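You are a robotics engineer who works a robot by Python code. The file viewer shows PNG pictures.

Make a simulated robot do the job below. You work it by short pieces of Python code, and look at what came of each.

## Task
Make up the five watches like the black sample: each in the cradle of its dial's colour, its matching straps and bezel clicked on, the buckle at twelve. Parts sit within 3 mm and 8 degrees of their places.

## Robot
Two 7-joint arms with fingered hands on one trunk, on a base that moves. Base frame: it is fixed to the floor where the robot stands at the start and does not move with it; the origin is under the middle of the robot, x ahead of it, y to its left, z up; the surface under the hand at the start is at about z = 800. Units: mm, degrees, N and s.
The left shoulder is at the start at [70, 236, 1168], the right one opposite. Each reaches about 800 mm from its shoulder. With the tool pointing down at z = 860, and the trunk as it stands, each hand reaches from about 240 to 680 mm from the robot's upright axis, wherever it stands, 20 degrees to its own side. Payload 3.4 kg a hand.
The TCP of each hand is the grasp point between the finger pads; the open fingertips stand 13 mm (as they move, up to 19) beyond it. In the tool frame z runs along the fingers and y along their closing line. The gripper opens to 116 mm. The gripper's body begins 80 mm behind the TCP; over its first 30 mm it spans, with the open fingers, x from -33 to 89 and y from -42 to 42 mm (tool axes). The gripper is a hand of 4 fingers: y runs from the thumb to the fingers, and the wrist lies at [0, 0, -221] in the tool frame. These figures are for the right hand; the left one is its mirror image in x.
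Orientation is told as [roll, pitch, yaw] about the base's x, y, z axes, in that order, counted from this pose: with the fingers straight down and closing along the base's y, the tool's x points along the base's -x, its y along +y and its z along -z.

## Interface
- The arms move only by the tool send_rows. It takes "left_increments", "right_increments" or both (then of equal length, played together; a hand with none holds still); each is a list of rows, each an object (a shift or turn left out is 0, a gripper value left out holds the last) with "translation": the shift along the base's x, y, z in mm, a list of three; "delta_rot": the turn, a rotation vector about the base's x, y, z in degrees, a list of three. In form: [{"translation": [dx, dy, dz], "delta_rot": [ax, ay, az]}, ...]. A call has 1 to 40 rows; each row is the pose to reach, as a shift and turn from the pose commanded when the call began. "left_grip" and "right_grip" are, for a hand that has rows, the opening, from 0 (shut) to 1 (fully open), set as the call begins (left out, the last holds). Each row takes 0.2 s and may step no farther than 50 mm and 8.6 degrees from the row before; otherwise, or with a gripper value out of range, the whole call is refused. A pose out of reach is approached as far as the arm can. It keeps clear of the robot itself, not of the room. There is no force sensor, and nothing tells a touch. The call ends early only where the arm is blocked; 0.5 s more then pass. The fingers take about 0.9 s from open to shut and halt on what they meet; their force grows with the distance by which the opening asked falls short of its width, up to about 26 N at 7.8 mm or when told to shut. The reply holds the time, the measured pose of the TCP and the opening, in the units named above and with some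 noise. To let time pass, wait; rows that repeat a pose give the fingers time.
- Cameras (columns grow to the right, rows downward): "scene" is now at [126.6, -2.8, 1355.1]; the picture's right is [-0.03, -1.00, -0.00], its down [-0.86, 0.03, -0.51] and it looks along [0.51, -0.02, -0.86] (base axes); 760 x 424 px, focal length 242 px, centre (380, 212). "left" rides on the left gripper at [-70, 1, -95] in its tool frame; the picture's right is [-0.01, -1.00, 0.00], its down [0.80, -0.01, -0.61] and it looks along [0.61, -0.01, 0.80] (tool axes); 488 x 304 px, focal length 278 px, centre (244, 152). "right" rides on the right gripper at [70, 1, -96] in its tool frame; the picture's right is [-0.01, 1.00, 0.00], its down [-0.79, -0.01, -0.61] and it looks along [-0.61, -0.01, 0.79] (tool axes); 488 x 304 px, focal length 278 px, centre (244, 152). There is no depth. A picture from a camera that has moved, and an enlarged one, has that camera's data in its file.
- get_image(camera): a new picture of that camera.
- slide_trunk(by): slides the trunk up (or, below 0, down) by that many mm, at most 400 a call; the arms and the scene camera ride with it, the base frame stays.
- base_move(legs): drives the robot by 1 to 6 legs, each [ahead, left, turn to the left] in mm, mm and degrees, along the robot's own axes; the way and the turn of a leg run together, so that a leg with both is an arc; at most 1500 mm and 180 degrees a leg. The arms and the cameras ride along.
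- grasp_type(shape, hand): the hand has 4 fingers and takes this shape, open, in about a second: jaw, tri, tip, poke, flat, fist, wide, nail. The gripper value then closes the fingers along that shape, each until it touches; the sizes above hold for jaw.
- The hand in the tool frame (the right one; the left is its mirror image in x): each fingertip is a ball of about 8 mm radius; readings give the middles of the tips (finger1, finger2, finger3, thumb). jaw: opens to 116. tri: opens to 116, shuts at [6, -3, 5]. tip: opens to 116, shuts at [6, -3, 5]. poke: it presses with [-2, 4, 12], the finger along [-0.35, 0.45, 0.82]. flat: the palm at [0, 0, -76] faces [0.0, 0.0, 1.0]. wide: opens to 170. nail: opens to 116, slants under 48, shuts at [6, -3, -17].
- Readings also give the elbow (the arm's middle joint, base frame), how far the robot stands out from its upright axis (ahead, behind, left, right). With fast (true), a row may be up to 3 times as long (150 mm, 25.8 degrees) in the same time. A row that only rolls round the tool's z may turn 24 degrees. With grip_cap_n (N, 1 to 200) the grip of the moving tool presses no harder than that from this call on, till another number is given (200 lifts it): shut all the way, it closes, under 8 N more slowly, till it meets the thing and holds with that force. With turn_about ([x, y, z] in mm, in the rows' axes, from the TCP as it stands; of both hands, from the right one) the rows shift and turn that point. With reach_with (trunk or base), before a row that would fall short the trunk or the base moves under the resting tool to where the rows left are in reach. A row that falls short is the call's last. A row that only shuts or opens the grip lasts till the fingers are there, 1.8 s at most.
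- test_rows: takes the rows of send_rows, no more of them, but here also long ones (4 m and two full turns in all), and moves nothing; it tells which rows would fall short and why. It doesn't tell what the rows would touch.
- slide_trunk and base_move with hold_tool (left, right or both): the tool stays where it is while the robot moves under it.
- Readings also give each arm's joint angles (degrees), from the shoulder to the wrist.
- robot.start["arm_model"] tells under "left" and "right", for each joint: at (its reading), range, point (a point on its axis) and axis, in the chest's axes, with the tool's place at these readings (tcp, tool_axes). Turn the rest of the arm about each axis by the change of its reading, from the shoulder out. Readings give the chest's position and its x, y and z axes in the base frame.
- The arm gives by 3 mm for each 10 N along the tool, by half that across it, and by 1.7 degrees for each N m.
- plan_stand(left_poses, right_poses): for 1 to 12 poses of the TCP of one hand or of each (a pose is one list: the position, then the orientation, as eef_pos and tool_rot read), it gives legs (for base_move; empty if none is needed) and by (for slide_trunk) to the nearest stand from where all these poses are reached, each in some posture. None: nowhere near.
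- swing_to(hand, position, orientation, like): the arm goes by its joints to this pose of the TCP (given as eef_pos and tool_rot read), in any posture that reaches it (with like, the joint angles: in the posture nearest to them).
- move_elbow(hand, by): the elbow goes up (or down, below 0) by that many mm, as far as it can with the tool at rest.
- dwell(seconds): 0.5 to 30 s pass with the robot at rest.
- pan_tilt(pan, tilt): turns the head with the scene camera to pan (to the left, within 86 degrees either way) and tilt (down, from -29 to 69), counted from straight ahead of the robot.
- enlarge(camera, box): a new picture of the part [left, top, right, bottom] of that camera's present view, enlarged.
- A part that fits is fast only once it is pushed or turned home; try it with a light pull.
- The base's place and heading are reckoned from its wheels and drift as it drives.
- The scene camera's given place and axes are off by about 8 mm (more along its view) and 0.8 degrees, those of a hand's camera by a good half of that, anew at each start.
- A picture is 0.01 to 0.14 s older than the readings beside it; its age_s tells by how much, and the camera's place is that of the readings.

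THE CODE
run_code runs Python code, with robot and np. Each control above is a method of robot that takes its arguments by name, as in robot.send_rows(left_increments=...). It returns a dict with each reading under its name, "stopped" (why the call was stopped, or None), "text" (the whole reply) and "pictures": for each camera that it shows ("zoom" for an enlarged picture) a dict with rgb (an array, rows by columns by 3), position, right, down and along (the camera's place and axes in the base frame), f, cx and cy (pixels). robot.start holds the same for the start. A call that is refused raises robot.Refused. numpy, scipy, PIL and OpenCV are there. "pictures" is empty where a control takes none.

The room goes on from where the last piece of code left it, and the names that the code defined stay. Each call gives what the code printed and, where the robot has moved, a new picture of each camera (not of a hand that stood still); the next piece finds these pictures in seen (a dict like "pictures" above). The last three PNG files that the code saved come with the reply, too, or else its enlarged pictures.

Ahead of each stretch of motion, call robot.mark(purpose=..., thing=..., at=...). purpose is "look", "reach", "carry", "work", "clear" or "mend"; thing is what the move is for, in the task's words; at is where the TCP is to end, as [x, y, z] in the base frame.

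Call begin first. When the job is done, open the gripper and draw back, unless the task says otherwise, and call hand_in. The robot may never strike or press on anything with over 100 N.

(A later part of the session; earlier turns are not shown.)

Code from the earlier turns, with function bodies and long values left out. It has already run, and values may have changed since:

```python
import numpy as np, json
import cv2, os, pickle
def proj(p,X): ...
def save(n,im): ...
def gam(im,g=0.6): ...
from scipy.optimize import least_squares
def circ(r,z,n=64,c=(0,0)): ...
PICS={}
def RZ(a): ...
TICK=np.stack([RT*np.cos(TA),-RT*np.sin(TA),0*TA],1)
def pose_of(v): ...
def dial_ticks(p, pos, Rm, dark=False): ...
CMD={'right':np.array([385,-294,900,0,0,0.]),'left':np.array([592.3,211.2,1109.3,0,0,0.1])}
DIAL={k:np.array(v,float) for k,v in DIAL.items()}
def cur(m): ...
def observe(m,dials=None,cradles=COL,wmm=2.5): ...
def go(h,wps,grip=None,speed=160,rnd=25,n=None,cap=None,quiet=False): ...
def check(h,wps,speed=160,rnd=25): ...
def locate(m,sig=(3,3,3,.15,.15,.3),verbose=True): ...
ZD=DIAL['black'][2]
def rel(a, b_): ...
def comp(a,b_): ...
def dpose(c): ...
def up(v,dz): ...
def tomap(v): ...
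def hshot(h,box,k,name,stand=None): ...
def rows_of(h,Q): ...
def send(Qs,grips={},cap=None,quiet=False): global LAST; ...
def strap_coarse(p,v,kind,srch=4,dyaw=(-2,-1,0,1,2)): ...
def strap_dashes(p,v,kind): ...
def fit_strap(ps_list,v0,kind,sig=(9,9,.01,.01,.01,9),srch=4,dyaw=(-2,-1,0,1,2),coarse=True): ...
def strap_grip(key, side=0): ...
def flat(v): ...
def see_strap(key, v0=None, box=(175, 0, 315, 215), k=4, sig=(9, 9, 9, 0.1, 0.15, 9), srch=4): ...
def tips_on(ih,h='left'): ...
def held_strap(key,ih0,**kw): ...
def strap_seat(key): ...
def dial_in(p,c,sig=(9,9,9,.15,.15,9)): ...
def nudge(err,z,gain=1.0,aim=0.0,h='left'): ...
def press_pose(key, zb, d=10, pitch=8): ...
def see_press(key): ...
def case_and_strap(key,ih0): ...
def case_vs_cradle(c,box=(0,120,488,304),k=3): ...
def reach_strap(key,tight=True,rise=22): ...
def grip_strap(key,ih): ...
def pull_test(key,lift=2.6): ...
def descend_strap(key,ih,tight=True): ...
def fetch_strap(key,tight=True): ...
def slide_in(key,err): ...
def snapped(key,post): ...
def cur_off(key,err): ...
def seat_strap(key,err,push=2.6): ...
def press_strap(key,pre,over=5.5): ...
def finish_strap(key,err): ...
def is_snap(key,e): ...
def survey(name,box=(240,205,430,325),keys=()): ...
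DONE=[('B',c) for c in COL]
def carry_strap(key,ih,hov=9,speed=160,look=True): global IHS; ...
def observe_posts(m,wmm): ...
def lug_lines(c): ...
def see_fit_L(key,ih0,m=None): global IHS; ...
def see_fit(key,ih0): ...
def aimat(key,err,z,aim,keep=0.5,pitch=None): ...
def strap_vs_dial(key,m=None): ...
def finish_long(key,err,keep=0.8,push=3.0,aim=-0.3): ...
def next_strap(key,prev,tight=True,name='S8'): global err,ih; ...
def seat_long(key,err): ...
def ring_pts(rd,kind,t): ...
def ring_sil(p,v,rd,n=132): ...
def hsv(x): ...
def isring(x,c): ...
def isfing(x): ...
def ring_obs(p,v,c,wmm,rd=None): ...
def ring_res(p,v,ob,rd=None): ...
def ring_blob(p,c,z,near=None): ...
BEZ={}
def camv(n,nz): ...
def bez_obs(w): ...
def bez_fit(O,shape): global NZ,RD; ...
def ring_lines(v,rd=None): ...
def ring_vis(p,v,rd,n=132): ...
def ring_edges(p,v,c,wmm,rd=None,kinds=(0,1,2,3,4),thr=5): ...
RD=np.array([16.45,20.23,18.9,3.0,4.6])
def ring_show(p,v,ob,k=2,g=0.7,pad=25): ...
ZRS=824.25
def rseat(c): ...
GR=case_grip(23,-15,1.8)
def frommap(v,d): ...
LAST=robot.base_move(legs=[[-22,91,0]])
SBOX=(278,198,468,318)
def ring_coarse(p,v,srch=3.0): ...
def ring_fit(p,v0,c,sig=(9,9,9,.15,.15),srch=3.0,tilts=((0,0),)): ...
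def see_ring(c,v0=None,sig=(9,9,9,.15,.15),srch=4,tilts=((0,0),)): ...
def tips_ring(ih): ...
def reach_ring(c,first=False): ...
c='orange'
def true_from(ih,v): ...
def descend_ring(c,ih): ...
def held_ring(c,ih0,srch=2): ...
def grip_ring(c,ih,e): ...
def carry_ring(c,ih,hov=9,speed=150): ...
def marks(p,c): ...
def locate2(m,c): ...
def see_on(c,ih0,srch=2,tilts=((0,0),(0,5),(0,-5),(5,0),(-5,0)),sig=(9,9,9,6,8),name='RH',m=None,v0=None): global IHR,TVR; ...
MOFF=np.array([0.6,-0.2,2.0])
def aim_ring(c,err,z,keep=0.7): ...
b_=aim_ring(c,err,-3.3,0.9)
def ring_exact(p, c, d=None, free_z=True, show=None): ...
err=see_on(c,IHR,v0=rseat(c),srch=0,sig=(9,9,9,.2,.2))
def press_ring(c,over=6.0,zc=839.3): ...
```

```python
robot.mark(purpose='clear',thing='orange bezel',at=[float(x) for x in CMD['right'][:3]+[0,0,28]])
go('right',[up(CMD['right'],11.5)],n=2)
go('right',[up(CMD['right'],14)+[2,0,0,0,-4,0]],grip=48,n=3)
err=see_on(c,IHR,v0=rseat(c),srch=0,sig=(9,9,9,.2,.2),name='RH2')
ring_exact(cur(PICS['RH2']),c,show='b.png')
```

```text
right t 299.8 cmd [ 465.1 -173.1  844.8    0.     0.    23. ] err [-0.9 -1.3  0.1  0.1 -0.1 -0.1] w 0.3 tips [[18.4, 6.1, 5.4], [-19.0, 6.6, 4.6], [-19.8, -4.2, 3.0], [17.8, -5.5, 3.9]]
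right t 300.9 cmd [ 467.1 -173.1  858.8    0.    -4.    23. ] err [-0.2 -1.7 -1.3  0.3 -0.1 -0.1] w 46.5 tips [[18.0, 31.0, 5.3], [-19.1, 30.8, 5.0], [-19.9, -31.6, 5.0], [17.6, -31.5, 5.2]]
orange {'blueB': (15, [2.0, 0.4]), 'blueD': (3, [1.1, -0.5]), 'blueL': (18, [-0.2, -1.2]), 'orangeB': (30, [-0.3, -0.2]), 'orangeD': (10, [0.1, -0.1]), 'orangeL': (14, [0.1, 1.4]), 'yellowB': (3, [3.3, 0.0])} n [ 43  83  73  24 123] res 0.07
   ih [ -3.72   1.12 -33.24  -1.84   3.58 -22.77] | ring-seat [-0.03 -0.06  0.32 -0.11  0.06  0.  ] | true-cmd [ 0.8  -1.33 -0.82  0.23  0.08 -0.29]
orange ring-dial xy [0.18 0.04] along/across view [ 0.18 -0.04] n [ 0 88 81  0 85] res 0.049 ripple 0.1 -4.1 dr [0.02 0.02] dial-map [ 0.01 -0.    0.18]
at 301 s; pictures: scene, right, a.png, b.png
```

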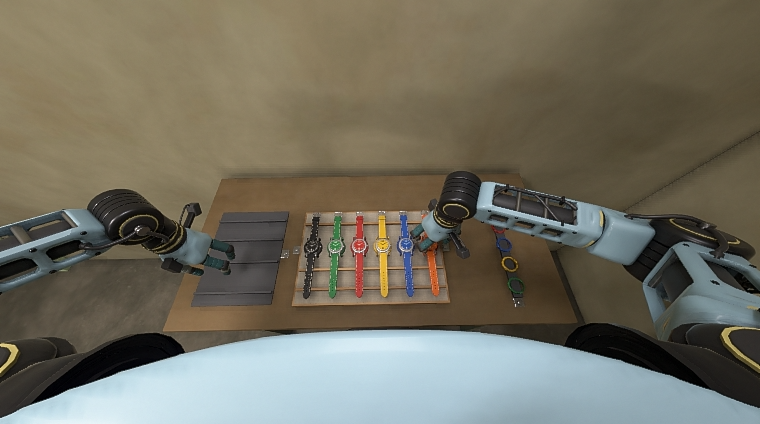

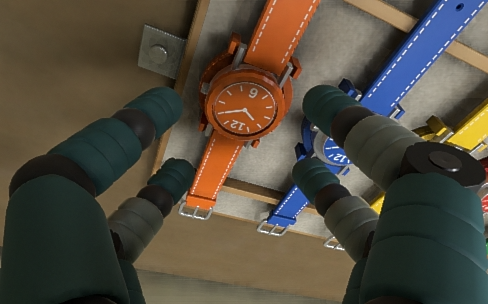

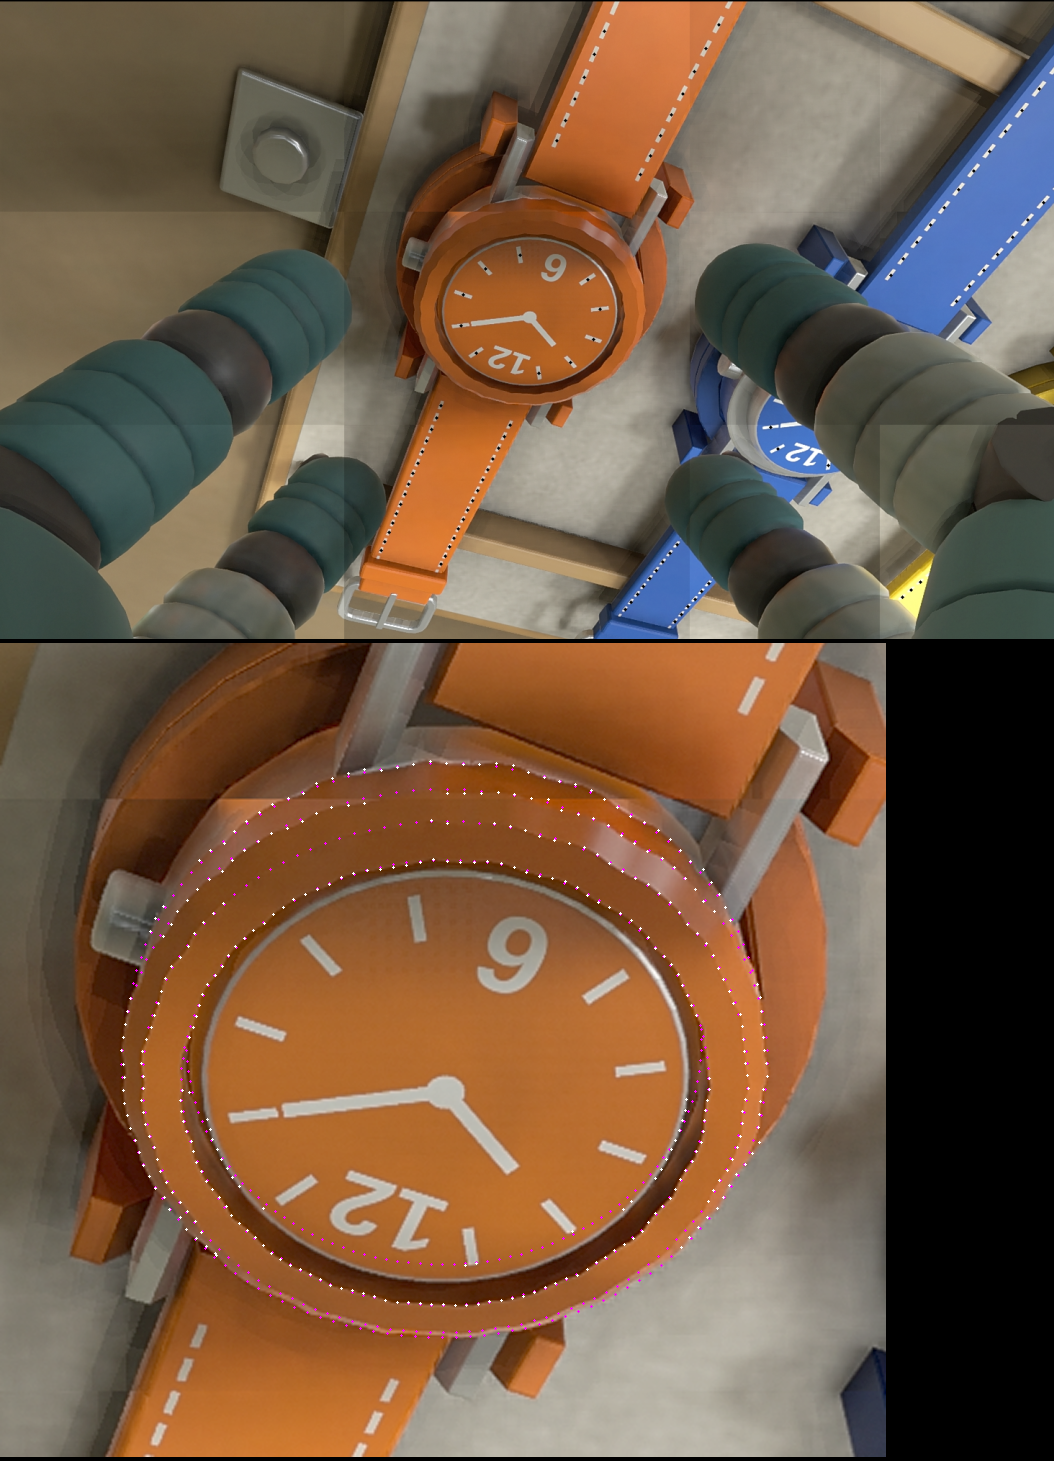

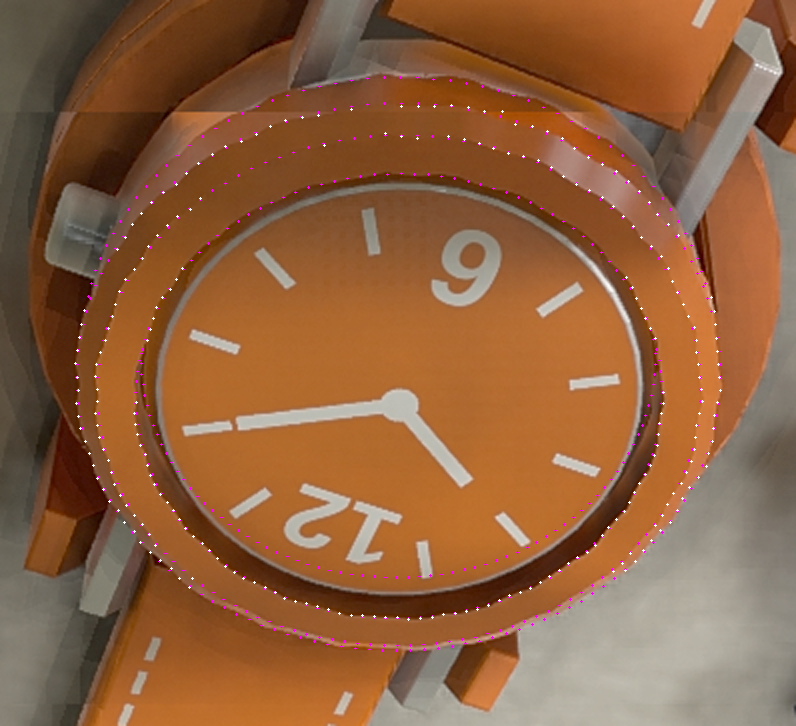

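```python
ZRS=824.54
c='red'
ih=reach_ring(c,True)
m=survey('S12',box=SBOX,keys=[('B','orange'),('L','orange')]);p=cur(m)
ring_exact(p,'orange')
save('b.png',cv2.resize(gam(m['rgb'][200:380,120:1020],0.7),None,fx=2,fy=2,interpolation=cv2.INTER_CUBIC))
r2=descend_ring(c,ih);ih=None
if r2 is not None and np.abs(r2[1][:3]).max()<2.5: ih=grip_ring(c,*r2)
```

```text
right t 303.5 cmd [ 536.8 -377.1  835.6   -0.   -15.    23. ] err [ 1.4 -2.2 -1.2  0.3  0.2 -0. ] w 46.6 tips [[18.0, 31.0, 5.3], [-18.6, 31.4, 4.6], [-19.9, -31.6, 5.0], [17.6, -31.5, 5.2]]
red n [ 48  79  54  40 121] res 0.11 ih [-23.82   1.96 -21.63  -6.12  13.5  -23.73] - planned [ -4.35   1.96 -14.89  -0.14  -0.28  -0.  ]
({'black': 10}, {'green': 19, 'red': 40, 'yellow': 37, 'blue': 35, 'orange': 40})
S12 [-0.05 -0.19 -0.08  0.02  0.01 -0.01] 0.17
black case - seat [ 0.03 -0.02 -0.03] 10 0.08 | B [-0.01 -0.    0.03] 30 | L [ 0.02 -0.01  0.03] 56 
green case - seat [ 0.3   0.31 -0.15] 10 0.09 
red case - seat [0.44 0.01 1.05] 10 0.11 
yellow case - seat [ 0.01 -0.23  0.51] 10 0.1 
blue case - seat [-0.1  -0.04  1.03] 10 0.07 
orange case - seat [ 0.36 -0.41  0.15] 10 0.06 | B [ 0.03 -0.05  0.98] 30 | L [ 0.04 -0.02 -0.11] 56 
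orange ring-dial xy [-0.02 -0.04] along/across view [ 0.   -0.04] n [  0  88 106   0  82] res 0.054 ripple 0.07 -4.2 dr [-0.05 -0.06] dial-map [-0. -0.  0.]
off [ 1.2 -1.1  0.6  0.   0.   0. ]
right t 304.7 cmd [ 536.  -375.9  819.7   -0.   -15.    23. ] err [ 1.5 -2.5  0.1  0.2 -0.2 -0. ] w 46.6 tips [[18.0, 31.0, 5.3], [-18.6, 31.4, 4.6], [-19.9, -31.6, 5.0], [17.6, -31.5, 5.2]]
red n [ 47  72  63  39 122] res 0.09 ih [-19.05   0.94  -7.01  -6.1   13.82 -23.73] - planned [ 0.42  0.94 -0.27 -0.12  0.04 -0.  ]
tcp - target [-0.08 -1.07  0.17  0.1  -0.08 -0.03] [(30.1, 112.0, 2.0), (47.0, 63.0, 12.2), (49.4, -18.0, 12.0), (32.4, -65.0, 2.1)]
right t 306.0 cmd [ 536.  -375.9  819.7   -0.   -15.    23. ] err [ 1.4 -2.4  0.1  0.1 -0.2 -0. ] w 31.4 tips [[18.9, 27.1, 5.7], [-19.2, 17.5, 3.7], [-19.1, -18.2, 3.1], [18.1, -24.2, 4.1]]
red n [ 48  52  67  40 122] res 0.09 ih [-18.89   1.16  -6.15  -6.03  14.15 -23.76] - planned [ 0.57  1.16  0.59 -0.06  0.36 -0.04]
[(25.9, 113.0, 0.4), (39.6, 47.0, 12.4), (40.7, -5.0, 13.0), (25.4, -67.0, 2.2)]
at 306 s; pictures: scene, right, b.png, a.png
```

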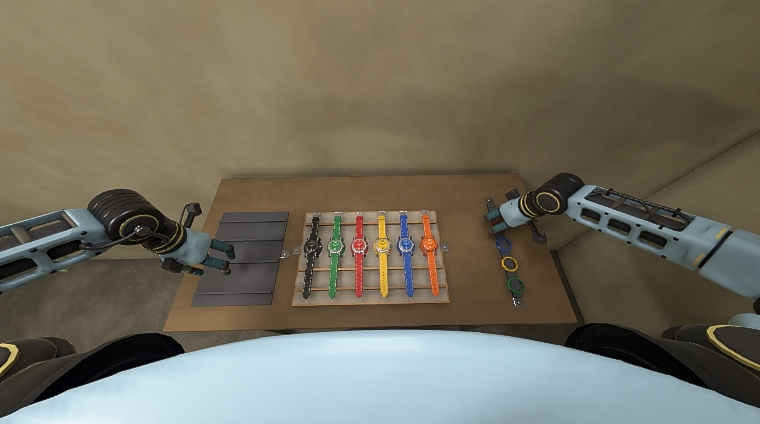

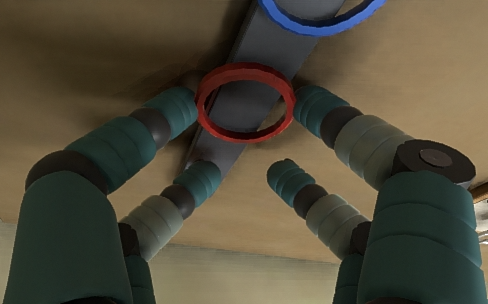

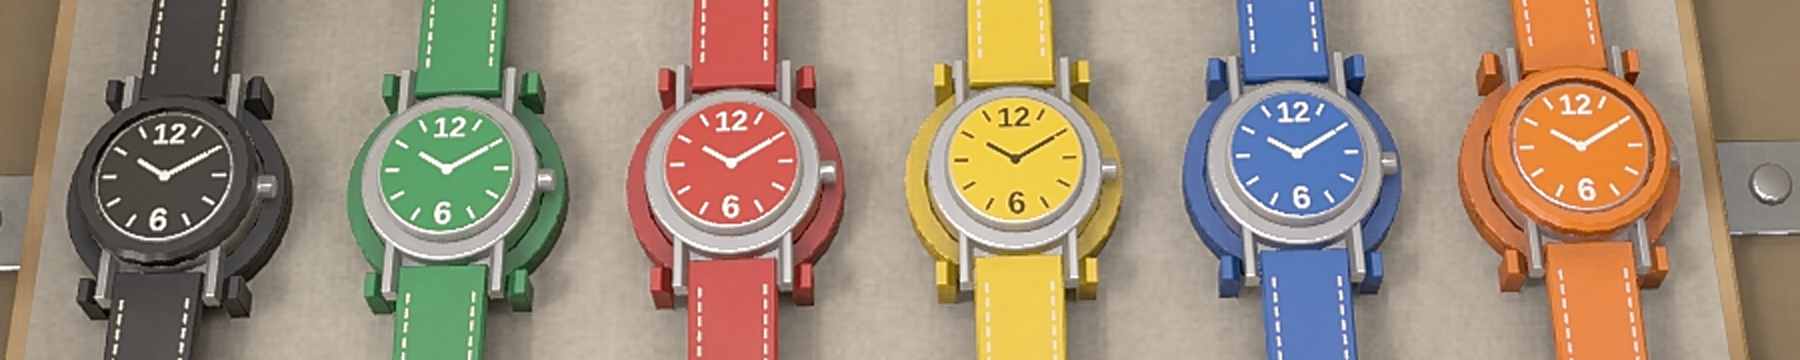

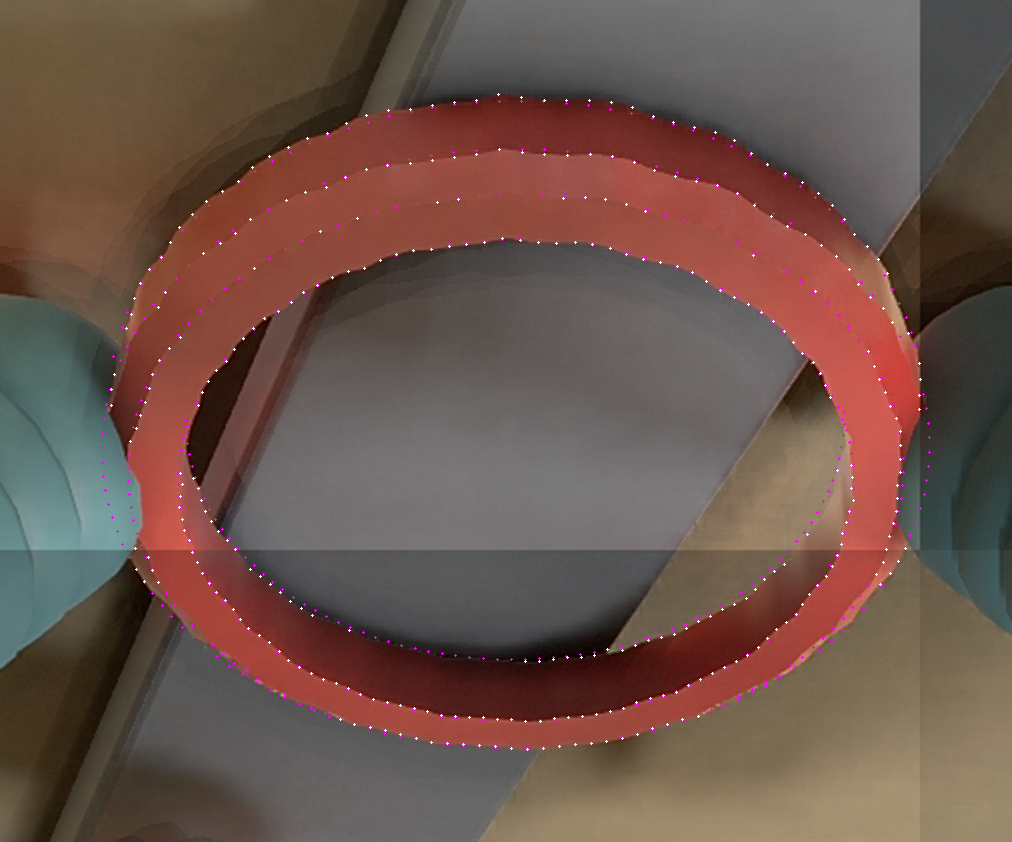

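```python
OFFR=np.array([0.9,-0.6,1.5,0,0,0]);MOFF=OFFR[:3].copy()
err=carry_ring(c,ih,speed=150)
if err is not None and np.hypot(*err[:2])<5 and abs(err[3:5]).max()<8:
    b_=aim_ring(c,err,5.2,0.8);print(b_-CMD['right'])
    go('right',[up(b_,1.5),b_],speed=30,rnd=1.5)
    err=see_on(c,IHR,srch=1,tilts=((0,0),))
```

```text
right t 310.6 cmd [481.4  24.5 843.   -0.1 -15.4  23. ] err [-0.7 -1.3  1.4  0.3 -0.1 -0.1] w 30.7 tips [[18.9, 27.1, 5.7], [-18.8, 20.0, 3.0], [-19.3, -18.1, 2.9], [18.1, -24.2, 4.1]]
red {'blackB': (9, [-0.0, 0.1]), 'greenB': (11, [0.1, -0.2]), 'greenD': (1, [0.2, -0.4]), 'greenL': (4, [-1.0, 0.1]), 'redB': (16, [0.2, 0.1]), 'redD': (5, [-0.2, -0.2]), 'redL': (6, [-0.0, 0.3]), 'yellowB': (18, [-0.3, -0.2]), 'yellowD': (5, [-0.5, -0.6])} n [ 41  58  77  63 119] res 0.11
   ih [-18.83   1.34  -6.72  -6.75  13.75 -23.72] | ring-seat [ 0.64  0.15  9.03 -0.35 -0.4   0.03] | true-cmd [ 1.41 -0.77  2.1   0.36 -0.15 -0.07]
[-0.53482134 -0.18639255 -3.70615862  0.          0.          0.        ]
right t 311.5 cmd [480.9  24.3 839.3  -0.1 -15.4  23. ] err [-0.2 -0.7 -0.3  0.3 -0.1 -0.1] w 30.7 tips [[18.9, 27.1, 5.7], [-18.8, 20.0, 3.0], [-19.3, -18.1, 2.9], [18.1, -24.2, 4.1]]
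red {'blackB': (7, [-0.1, 0.1]), 'greenB': (13, [0.1, -0.1]), 'greenL': (4, [-1.1, 0.1]), 'redB': (15, [0.2, -0.0]), 'redD': (7, [-0.3, -0.2]), 'redL': (8, [0.1, 0.3]), 'yellowB': (7, [-0.1, -0.2]), 'yellowD': (5, [-0.6, -0.6])} n [ 43  58  77  60 116] res 0.09
   ih [-18.8    1.37  -6.82  -6.55  13.79 -23.72] | ring-seat [ 0.4   1.21  3.98 -0.11 -0.31  0.08] | true-cmd [ 1.67  0.43  0.84  0.42 -0.12 -0.03]
at 312 s; pictures: scene, right, a.png
```

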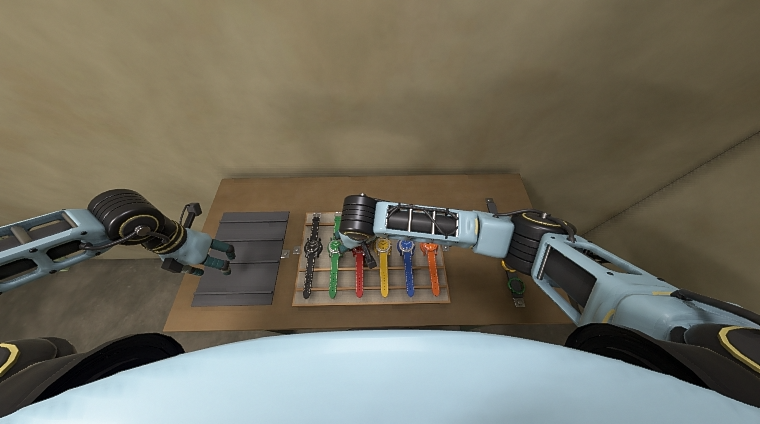

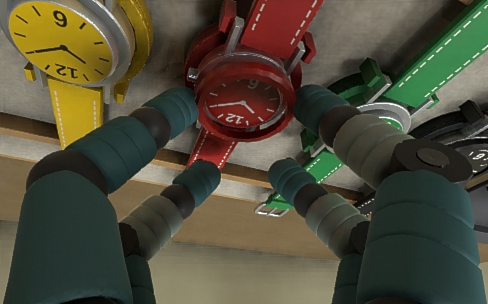

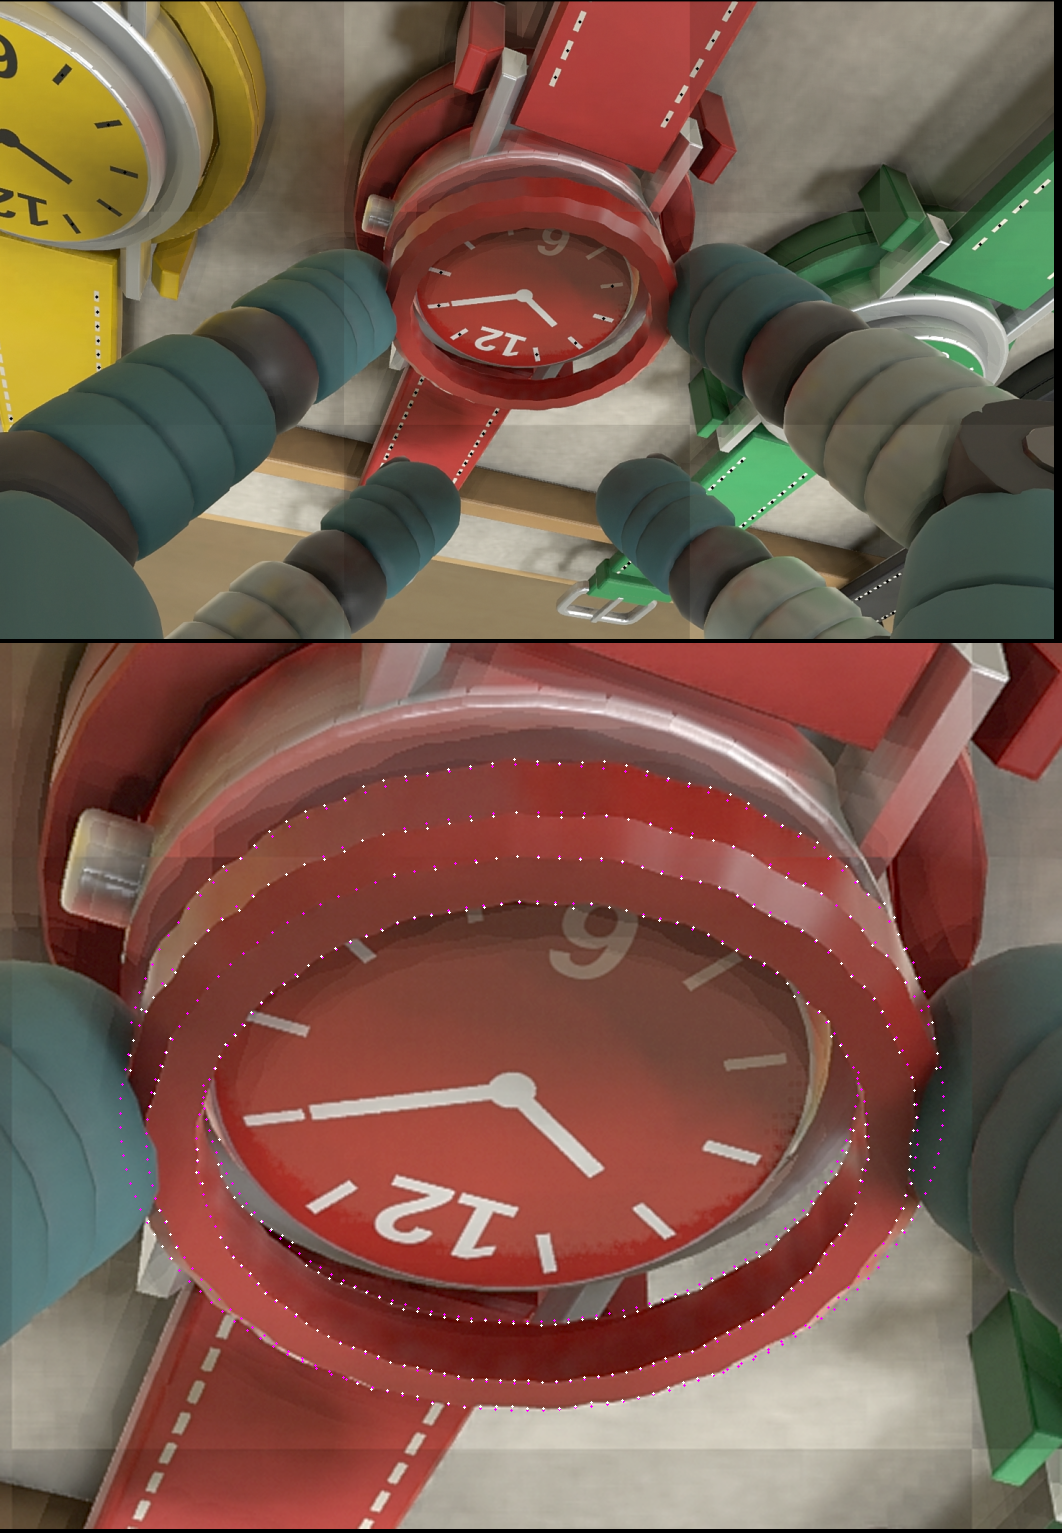

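```python
def lower_ring(c,err,z=-0.8,keep=0.85):
    b_=aim_ring(c,err,z,keep);print((b_-CMD['right']).round(2))
    go('right',[up(b_,min(err[2],4.4)-z-0.1),b_],speed=18,rnd=0.4)
    err=see_on(c,IHR,srch=2)
    if err is not None and err[2]<1: ring_exact(cur(PICS['RH']),c)
    return err
err=lower_ring(c,err)
```

```text
[-0.28 -1.05 -4.88  0.    0.    0.  ]
right t 312.5 cmd [480.6  23.3 834.4  -0.1 -15.4  23. ] err [ 0.6 -0.4  0.5  0.3 -0.  -0.1] w 30.7 tips [[18.9, 27.1, 5.7], [-18.8, 20.0, 3.0], [-19.3, -18.1, 2.9], [18.6, -24.3, 5.2]]
red {'blackB': (3, [-1.4, 0.4]), 'greenB': (11, [-0.8, 0.1]), 'greenL': (3, [-0.8, 1.0]), 'redB': (13, [2.4, 0.0]), 'redD': (10, [0.9, 0.1]), 'redL': (10, [-0.3, 0.1]), 'yellowB': (4, [-1.4, -2.2]), 'yellowD': (5, [-1.8, -2.6])} n [ 44  55  81  24 114] res 0.07
   ih [-18.78   1.55  -6.4   -6.54  14.23 -23.77] | ring-seat [-0.25 -0.53 -0.07 -0.1   0.04  0.13] | true-cmd [ 1.45 -0.37  1.28  0.37 -0.21  0.03]
red ring-dial xy [-0.31 -0.48] along/across view [-0.48 -0.32] n [ 0 60 84  0 92] res 0.04 ripple 0.09 -3.7 dr [-0.05 -0.07] dial-map [ 0.02 -0.08 -0.2 ]
at 313 s; pictures: scene, right, a.png
```

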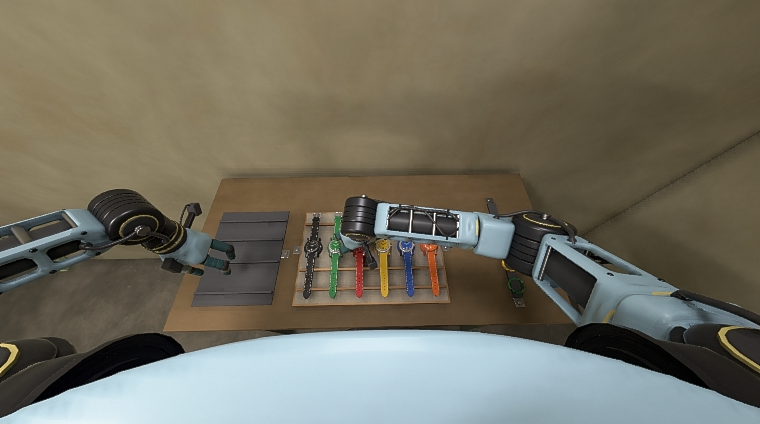

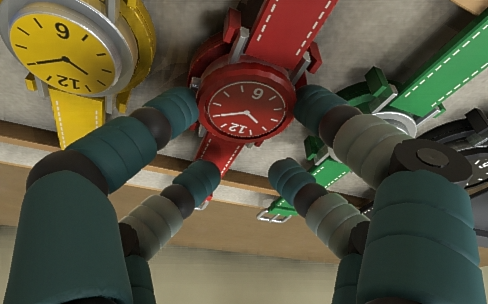

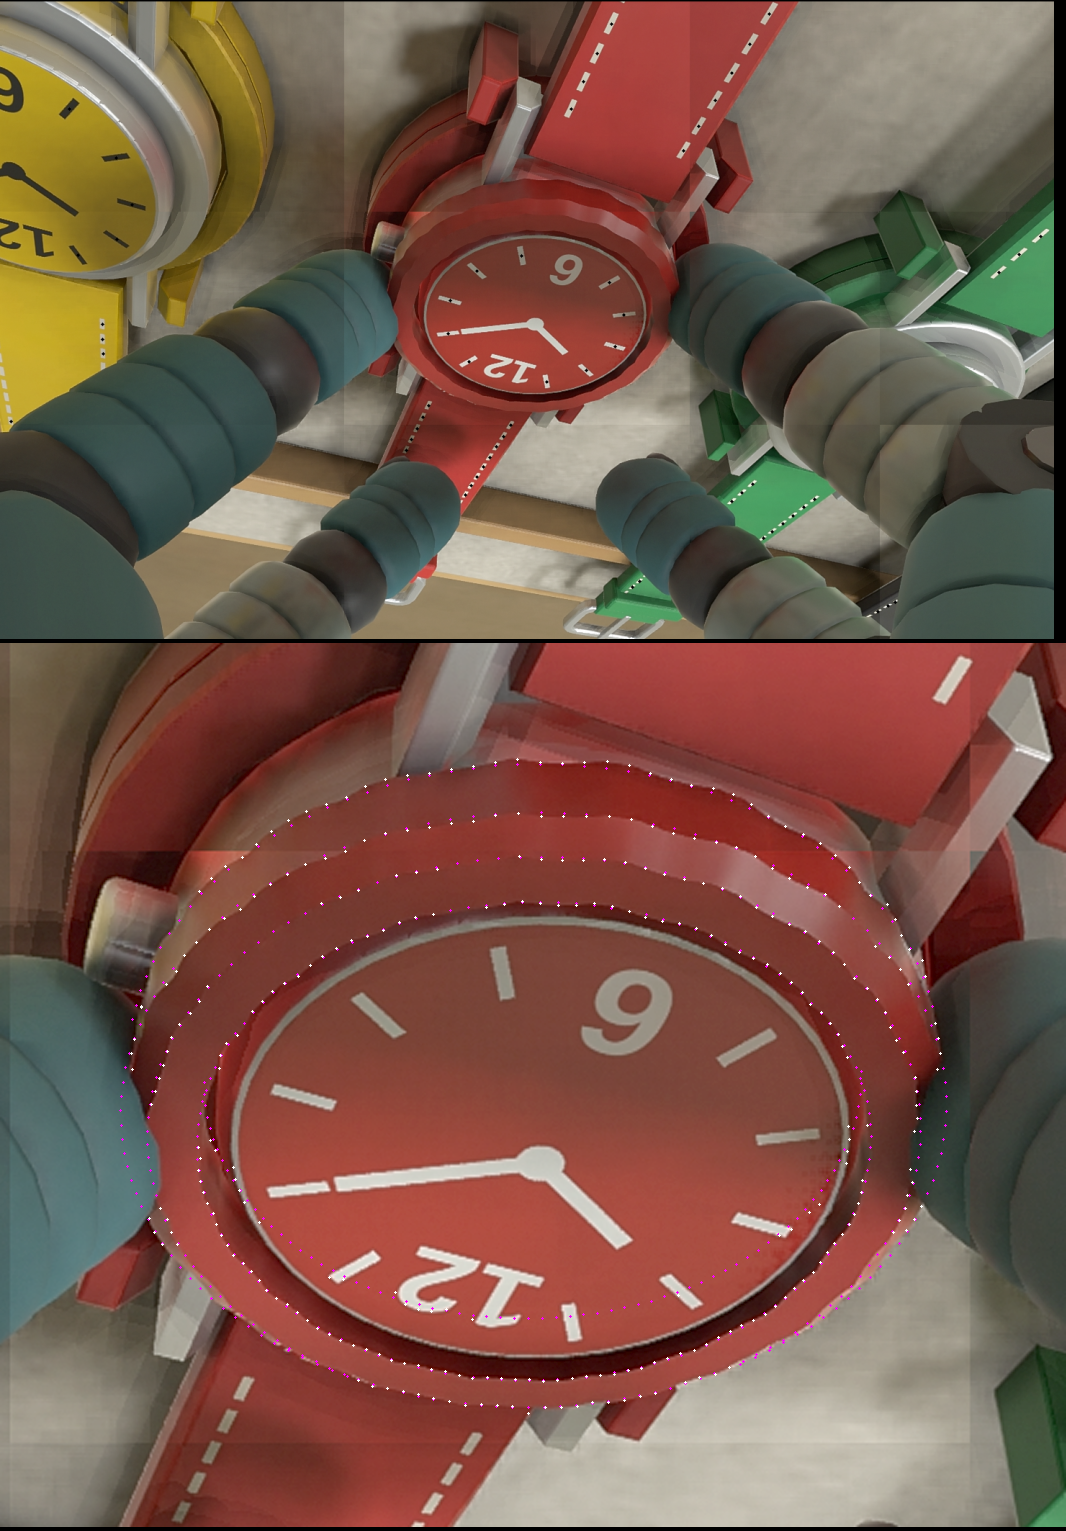

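```python
robot.mark(purpose='work',thing='red bezel, press home',at=[float(x) for x in CMD['right'][:3]-[0,0,3]])
go('right',[CMD['right']+[0.2,0.3,-3.0,0,0,0]],n=2)
err=see_on(c,IHR,v0=rseat(c),srch=0,sig=(9,9,9,1,1))
ex=ring_exact(cur(PICS['RH']),c);print(tips_ring(IHR))
```

```text
right t 313.5 cmd [480.8  23.6 831.4  -0.1 -15.4  23. ] err [-0.4 -1.2  0.1  0.4 -0.1 -0.1] w 31.6 tips [[19.1, 27.3, 3.9], [-19.2, 18.5, 3.2], [-19.2, -18.2, 2.4], [18.6, -24.3, 5.2]]
red {'blackB': (2, [-2.3, 0.8]), 'greenB': (11, [-1.3, 0.2]), 'greenL': (3, [-0.7, 1.1]), 'redB': (12, [1.9, -0.0]), 'redD': (10, [0.5, 0.1]), 'redL': (10, [-0.2, 0.1]), 'yellowB': (3, [-2.5, -3.3]), 'yellowD': (5, [-2.8, -3.9])} n [ 43  53  82  24 118] res 0.08
   ih [-18.18   1.48  -4.92  -6.64  14.1  -23.97] | ring-seat [-0.19 -0.5  -0.15 -0.09 -0.01  0.  ] | true-cmd [ 1.1  -0.62  2.6   0.45 -0.18  0.08]
red ring-dial xy [-0.34 -0.5 ] along/across view [-0.51 -0.32] n [ 0 55 92  0 93] res 0.038 ripple 0.09 -3.7 dr [-0.06 -0.09] dial-map [ 0.01 -0.05 -0.16]
[(25.9, 116.0, 0.9), (39.4, 49.0, 11.8), (40.5, -6.0, 12.3), (25.8, -67.0, -0.6)]
at 314 s; pictures: scene, a.png
```

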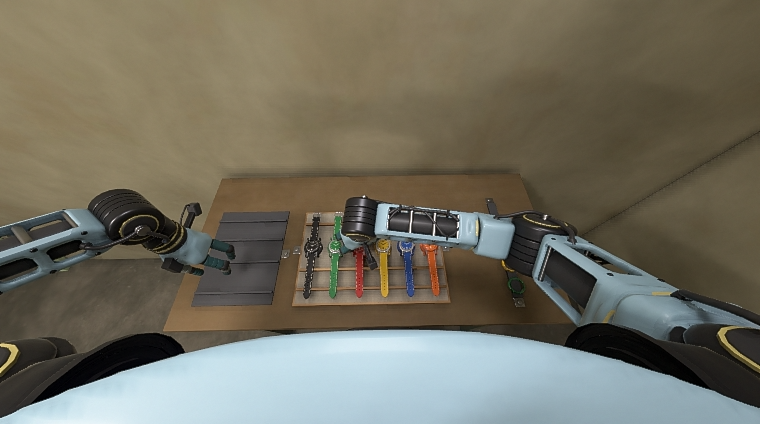

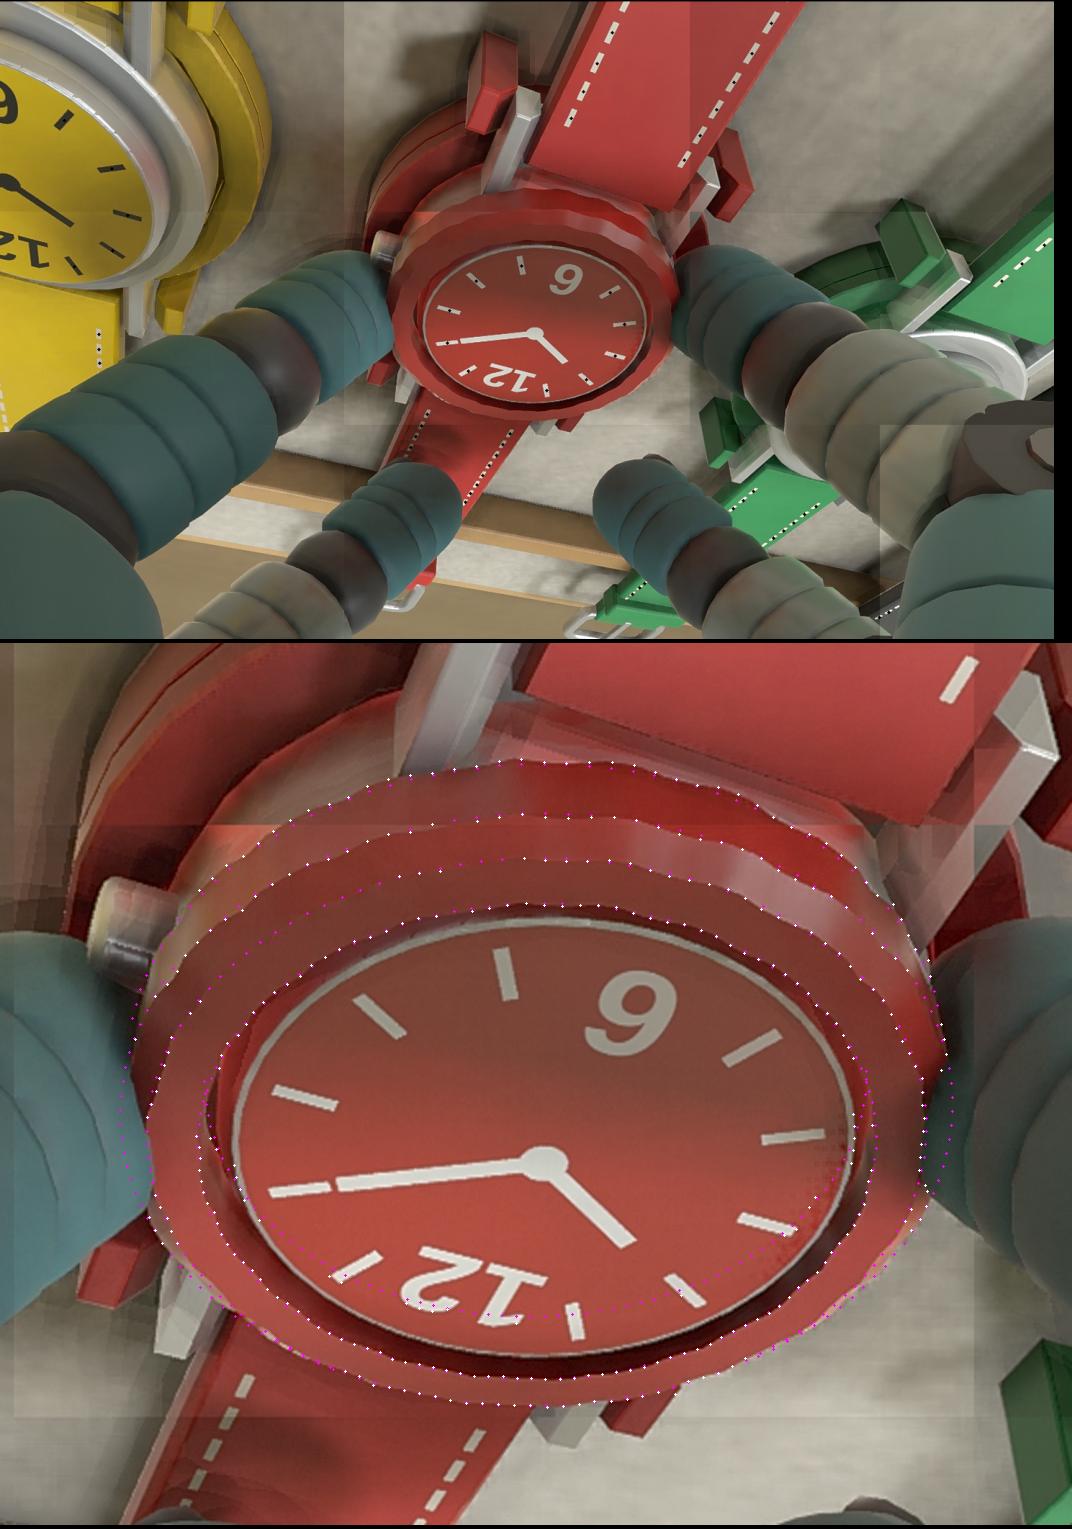

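```python
def press_ring(c,over=5.0,zc=841.6):
    off=np.r_[(TVR-CMD['right'])[:2]*0.5+np.array([0.9,0.2])*0.5,0,0,0,0]
    Pp=np.r_[DIAL[c][:2],zc,0,0,23]-off
    robot.mark(purpose='work',thing=c+' bezel, press home',at=[float(x) for x in Pp[:3]])
    go('right',[up(CMD['right'],1.5)],grip=44,n=2)
    go('right',[up(CMD['right'],12),up(Pp,5)],speed=110,rnd=7)
    Q=np.array([up(Pp,z) for z in(5,4.5,3.5,1.5,-1,-over+1.8,-over)]);send({'right':Q},{'right':0},cap=10)
    print('give',(tomap(np.r_[LAST['right_eef_pos'],LAST['right_tool_rot']])-CMD['right'])[:3].round(1))
    robot.mark(purpose='clear',thing=c+' bezel',at=[float(x) for x in Pp[:3]+[2,0,17]])
    Q=np.array([up(Pp,z) for z in(-1.5,3.5)]);send({'right':Q})
    go('right',[up(Pp,17)+[2,0,0,0,-4,0]],grip=48,n=3)
    see_on(c,IHR,v0=rseat(c),srch=0,sig=(9,9,9,.2,.2),name='RH2')
    return ring_exact(cur(PICS['RH2']),c)
ex=press_ring(c)
```

```text
right t 315.3 cmd [480.8  23.6 832.9  -0.1 -15.4  23. ] err [-0.2 -2.3  0.8  0.3 -0.1 -0.1] w 44.0 tips [[18.7, 30.3, 4.5], [-19.5, 30.1, 4.7], [-19.2, -29.4, 5.1], [17.9, -30.0, 4.4]]
right t 316.8 cmd [465.6  18.7 846.6   0.    0.   23. ] err [ 0.7 -1.7 -2.2  0.1 -0.3 -0.1] w 44.0 tips [[18.7, 30.3, 4.5], [-19.5, 30.1, 4.7], [-19.2, -29.4, 5.1], [17.9, -30.0, 4.4]]
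right t 319.9 cmd [465.6  18.7 836.6   0.    0.   23. ] err [ 0.1 -1.8  6.9  0.2 -0.2 -0.2] w 0.2 tips [[18.3, 5.9, 4.8], [-19.3, 7.5, 4.5], [-19.2, -3.4, 3.9], [18.9, -4.1, 5.2]]
give [ 0.1 -1.8  6.9]
right t 320.8 cmd [465.6  18.7 845.1   0.    0.   23. ] err [ 1.  -0.7  0.2  0.1 -0.2 -0.2] w 0.2 tips [[18.3, 5.9, 4.8], [-19.3, 7.5, 4.5], [-19.2, -3.4, 3.9], [18.9, -4.1, 5.2]]
right t 321.9 cmd [467.6  18.7 858.6   0.   -4.   23. ] err [ 1.  -1.2 -0.4  0.2  0.2 -0.2] w 46.5 tips [[19.0, 31.6, 4.2], [-18.4, 32.1, 5.0], [-19.2, -30.8, 5.3], [18.4, -31.5, 4.9]]
red {'blackB': (3, [-0.3, -0.5]), 'greenB': (15, [-0.2, -0.1]), 'greenD': (2, [0.2, -0.2]), 'greenL': (17, [-0.0, 0.3]), 'redB': (3, [5.9, 1.5]), 'redD': (10, [3.5, 0.9]), 'redL': (14, [-0.6, -0.5]), 'yellowB': (5, [-0.1, -0.8]), 'yellowD': (10, [0.0, -0.6])} n [ 39  82  75  26 119] res 0.09
   ih [ -4.58   1.06 -33.89  -1.75   3.47 -23.05] | ring-seat [ 0.14 -0.42 -0.16 -0.01 -0.01  0.  ] | true-cmd [ 1.72 -0.85 -0.1   0.24  0.12 -0.01]
red ring-dial xy [-0.01 -0.03] along/across view [-0.02 -0.02] n [ 0 92 82  0 89] res 0.044 ripple 0.09 -2.0 dr [-0.02 -0.06] dial-map [ 0.06 -0.43 -0.8 ]
at 322 s; pictures: scene, right, a.png
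```

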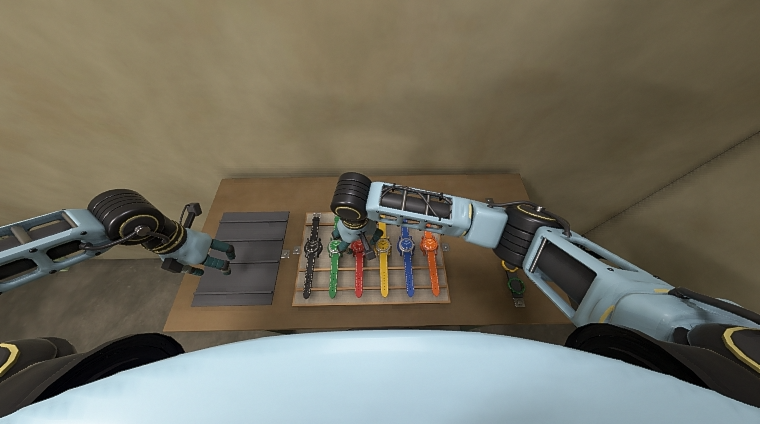

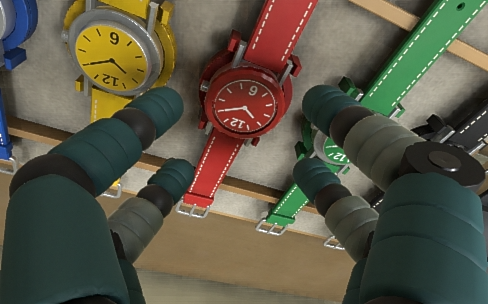

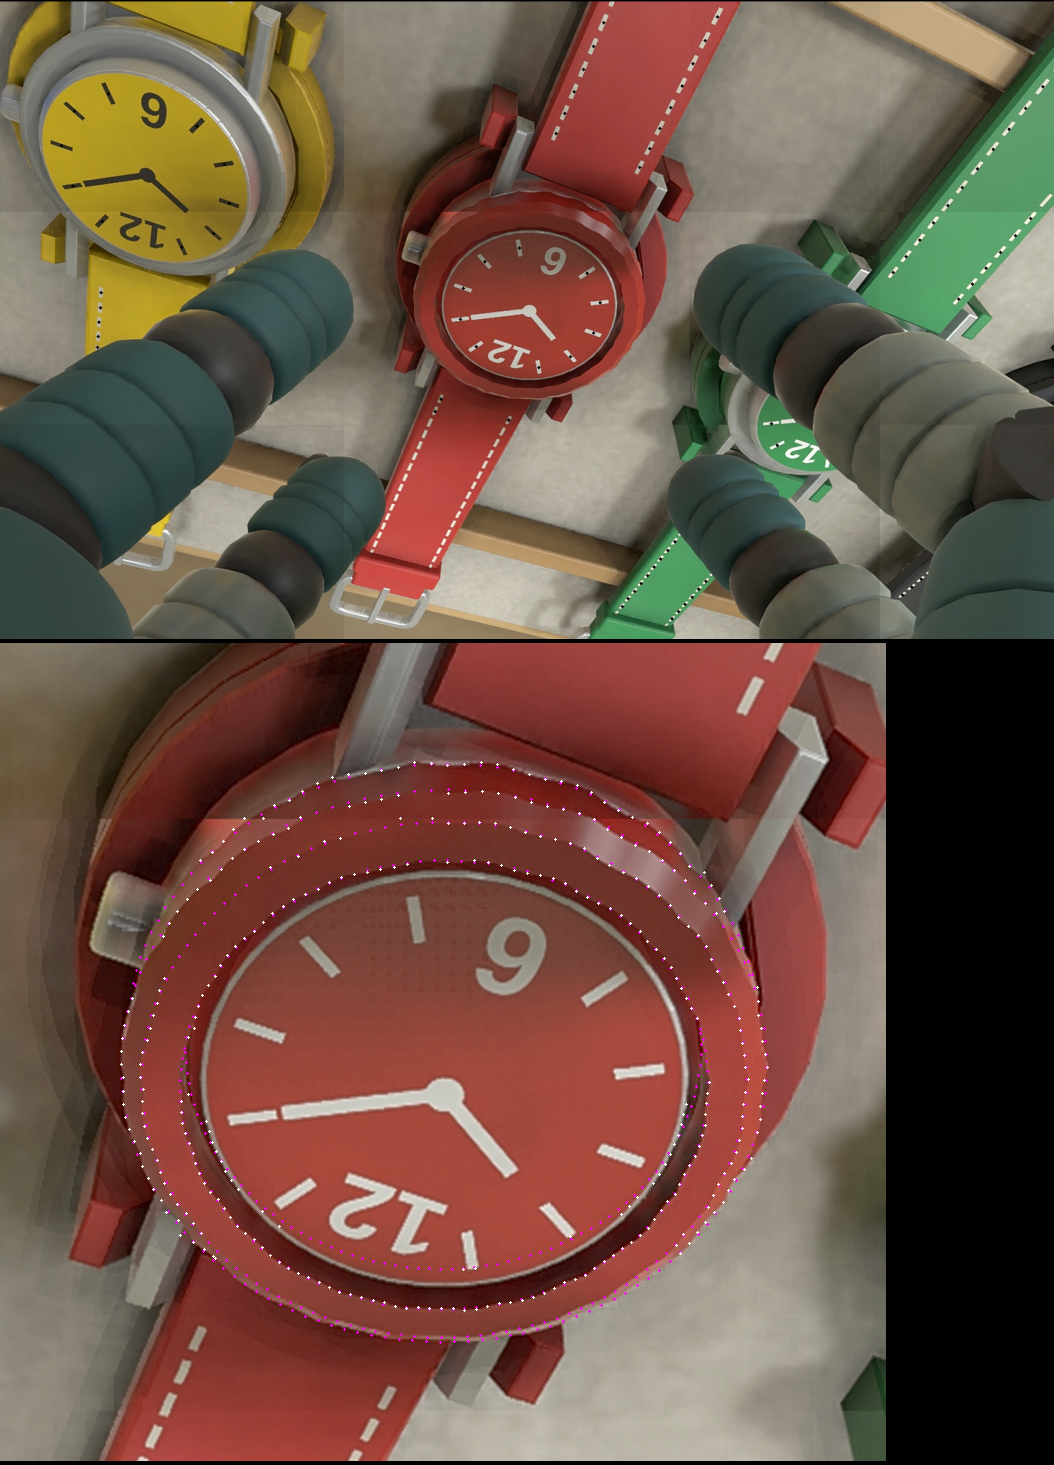

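```python
RDONE=['orange','red']
def check_all(name):
    m=survey(name,box=SBOX,keys=DONE);p=cur(m)
    for c_ in RDONE: ring_exact(p,c_)
    save('b.png',cv2.resize(gam(m['rgb'][200:380,120:1020],0.7),None,fx=2,fy=2,interpolation=cv2.INTER_CUBIC))
    return m
OFFB=np.array([0.8,-1.0,1.3,0,0,0])
def reach_ring(c,rise=0):
    T=comp(BEZ[c],GR);c0=CMD['right'].copy()
    wp=([up(c0,rise)] if rise else [])+[np.r_[(T-OFFB)[:2],862,T[3:]],up(T-OFFB,16)]
    tx=check('right',wp+[T],speed=180,rnd=14)
    if not tx.startswith('every row'): print(tx);return
    robot.mark(purpose='reach',thing=c+' bezel',at=[float(x) for x in T[:3]])
    go('right',wp,grip=48,speed=180,rnd=14)
    return see_ring(c)
c='blue'
ih=reach_ring(c)
m=check_all('S13')
r2=descend_ring(c,ih);ih=None
if r2 is not None and np.abs(r2[1][:3]).max()<2.5: ih=grip_ring(c,*r2)
```

```text
right t 325.6 cmd [ 480.1 -375.4  835.5   -0.   -15.    23. ] err [-1.4  0.   0.1  0.3 -0.1 -0. ] w 46.9 tips [[19.0, 31.6, 4.2], [-18.4, 32.1, 5.0], [-19.3, -31.6, 5.4], [18.4, -31.5, 4.9]]
blue n [ 47  77  40  30 122] res 0.09 ih [-23.81  -1.56 -22.56  -6.22  13.72 -23.75] - planned [ -4.34  -1.56 -15.82  -0.25  -0.06  -0.03]
({'black': 10}, {'green': 22, 'red': 40, 'yellow': 37, 'blue': 35, 'orange': 40})
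S13 [ 0.15 -0.12 -0.03  0.02  0.02 -0.01] 0.17
black case - seat [ 0.02 -0.03  0.  ] 10 0.08 | B [-0.01 -0.01  0.03] 30 | L [0.06 0.04 0.02] 56 
green case - seat [ 0.31  0.34 -0.11] 10 0.1 | B [-0.01 -0.03  0.1 ] 30 | L [0.03 0.03 0.37] 56 
red case - seat [ 0.44 -0.36  0.22] 10 0.07 | B [-0.01  0.03 -0.61] 30 | L [0.04 0.01 0.16] 56 
yellow case - seat [ 0.03 -0.23  0.51] 10 0.07 | B [-0.02  0.03 -0.23] 30 | L [ 0.03  0.01 -0.02] 56 
blue case - seat [-0.07 -0.04  1.  ] 10 0.08 | B [-0.    0.02 -0.44] 30 | L [ 0.04 -0.04 -0.56] 56 
orange case - seat [ 0.39 -0.42  0.13] 10 0.09 | B [ 0.03 -0.03  1.  ] 30 | L [ 0.03 -0.01 -0.09] 56 
orange ring-dial xy [-0.01 -0.02] along/across view [ 0.01 -0.02] n [  0  87 106   0  80] res 0.055 ripple 0.08 -4.0 dr [-0.05 -0.05] dial-map [ 0. -0. -0.]
red ring-dial xy [-0.01 -0.05] along/across view [-0.02 -0.05] n [  0  72 113   0  61] res 0.073 ripple 0.08 -1.7 dr [-0.04 -0.04] dial-map [ 0. -0.  0.]
off [0.3 0.4 1.7 0.  0.  0. ]
right t 326.8 cmd [ 480.4 -376.5  819.    -0.   -15.    23. ] err [ 1.5 -1.6 -0.2  0.2 -0.1 -0. ] w 46.9 tips [[19.0, 31.6, 4.2], [-18.4, 32.1, 5.0], [-19.3, -31.6, 5.4], [18.4, -31.5, 4.9]]
blue n [ 44  62  78  31 121] res 0.09 ih [-19.13   0.35  -6.8   -6.14  13.75 -23.72] - planned [ 0.34  0.35 -0.06 -0.16 -0.03  0.  ]
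tcp - target [-0.17 -0.49 -0.02  0.17 -0.03 -0.04] [(31.2, 114.0, 2.6), (47.8, 65.0, 11.6), (48.7, -18.0, 11.2), (31.8, -67.0, 1.9)]
right t 327.9 cmd [ 480.4 -376.5  819.    -0.   -15.    23. ] err [ 1.3 -1.5 -0.3  0.2 -0.1 -0. ] w 33.0 tips [[19.1, 26.2, 4.4], [-19.0, 19.6, 2.8], [-19.5, -17.6, 3.2], [18.7, -24.6, 4.5]]
blue n [ 45  48  63  44 121] res 0.09 ih [-18.92   0.69  -6.12  -6.98  13.26 -23.67] - planned [ 0.55  0.69  0.61 -1.   -0.52  0.06]
[(25.5, 114.0, 2.1), (40.4, 51.0, 13.3), (40.8, -4.0, 12.3), (25.3, -67.0, 1.1)]
at 328 s; pictures: scene, right, b.png, a.png
```

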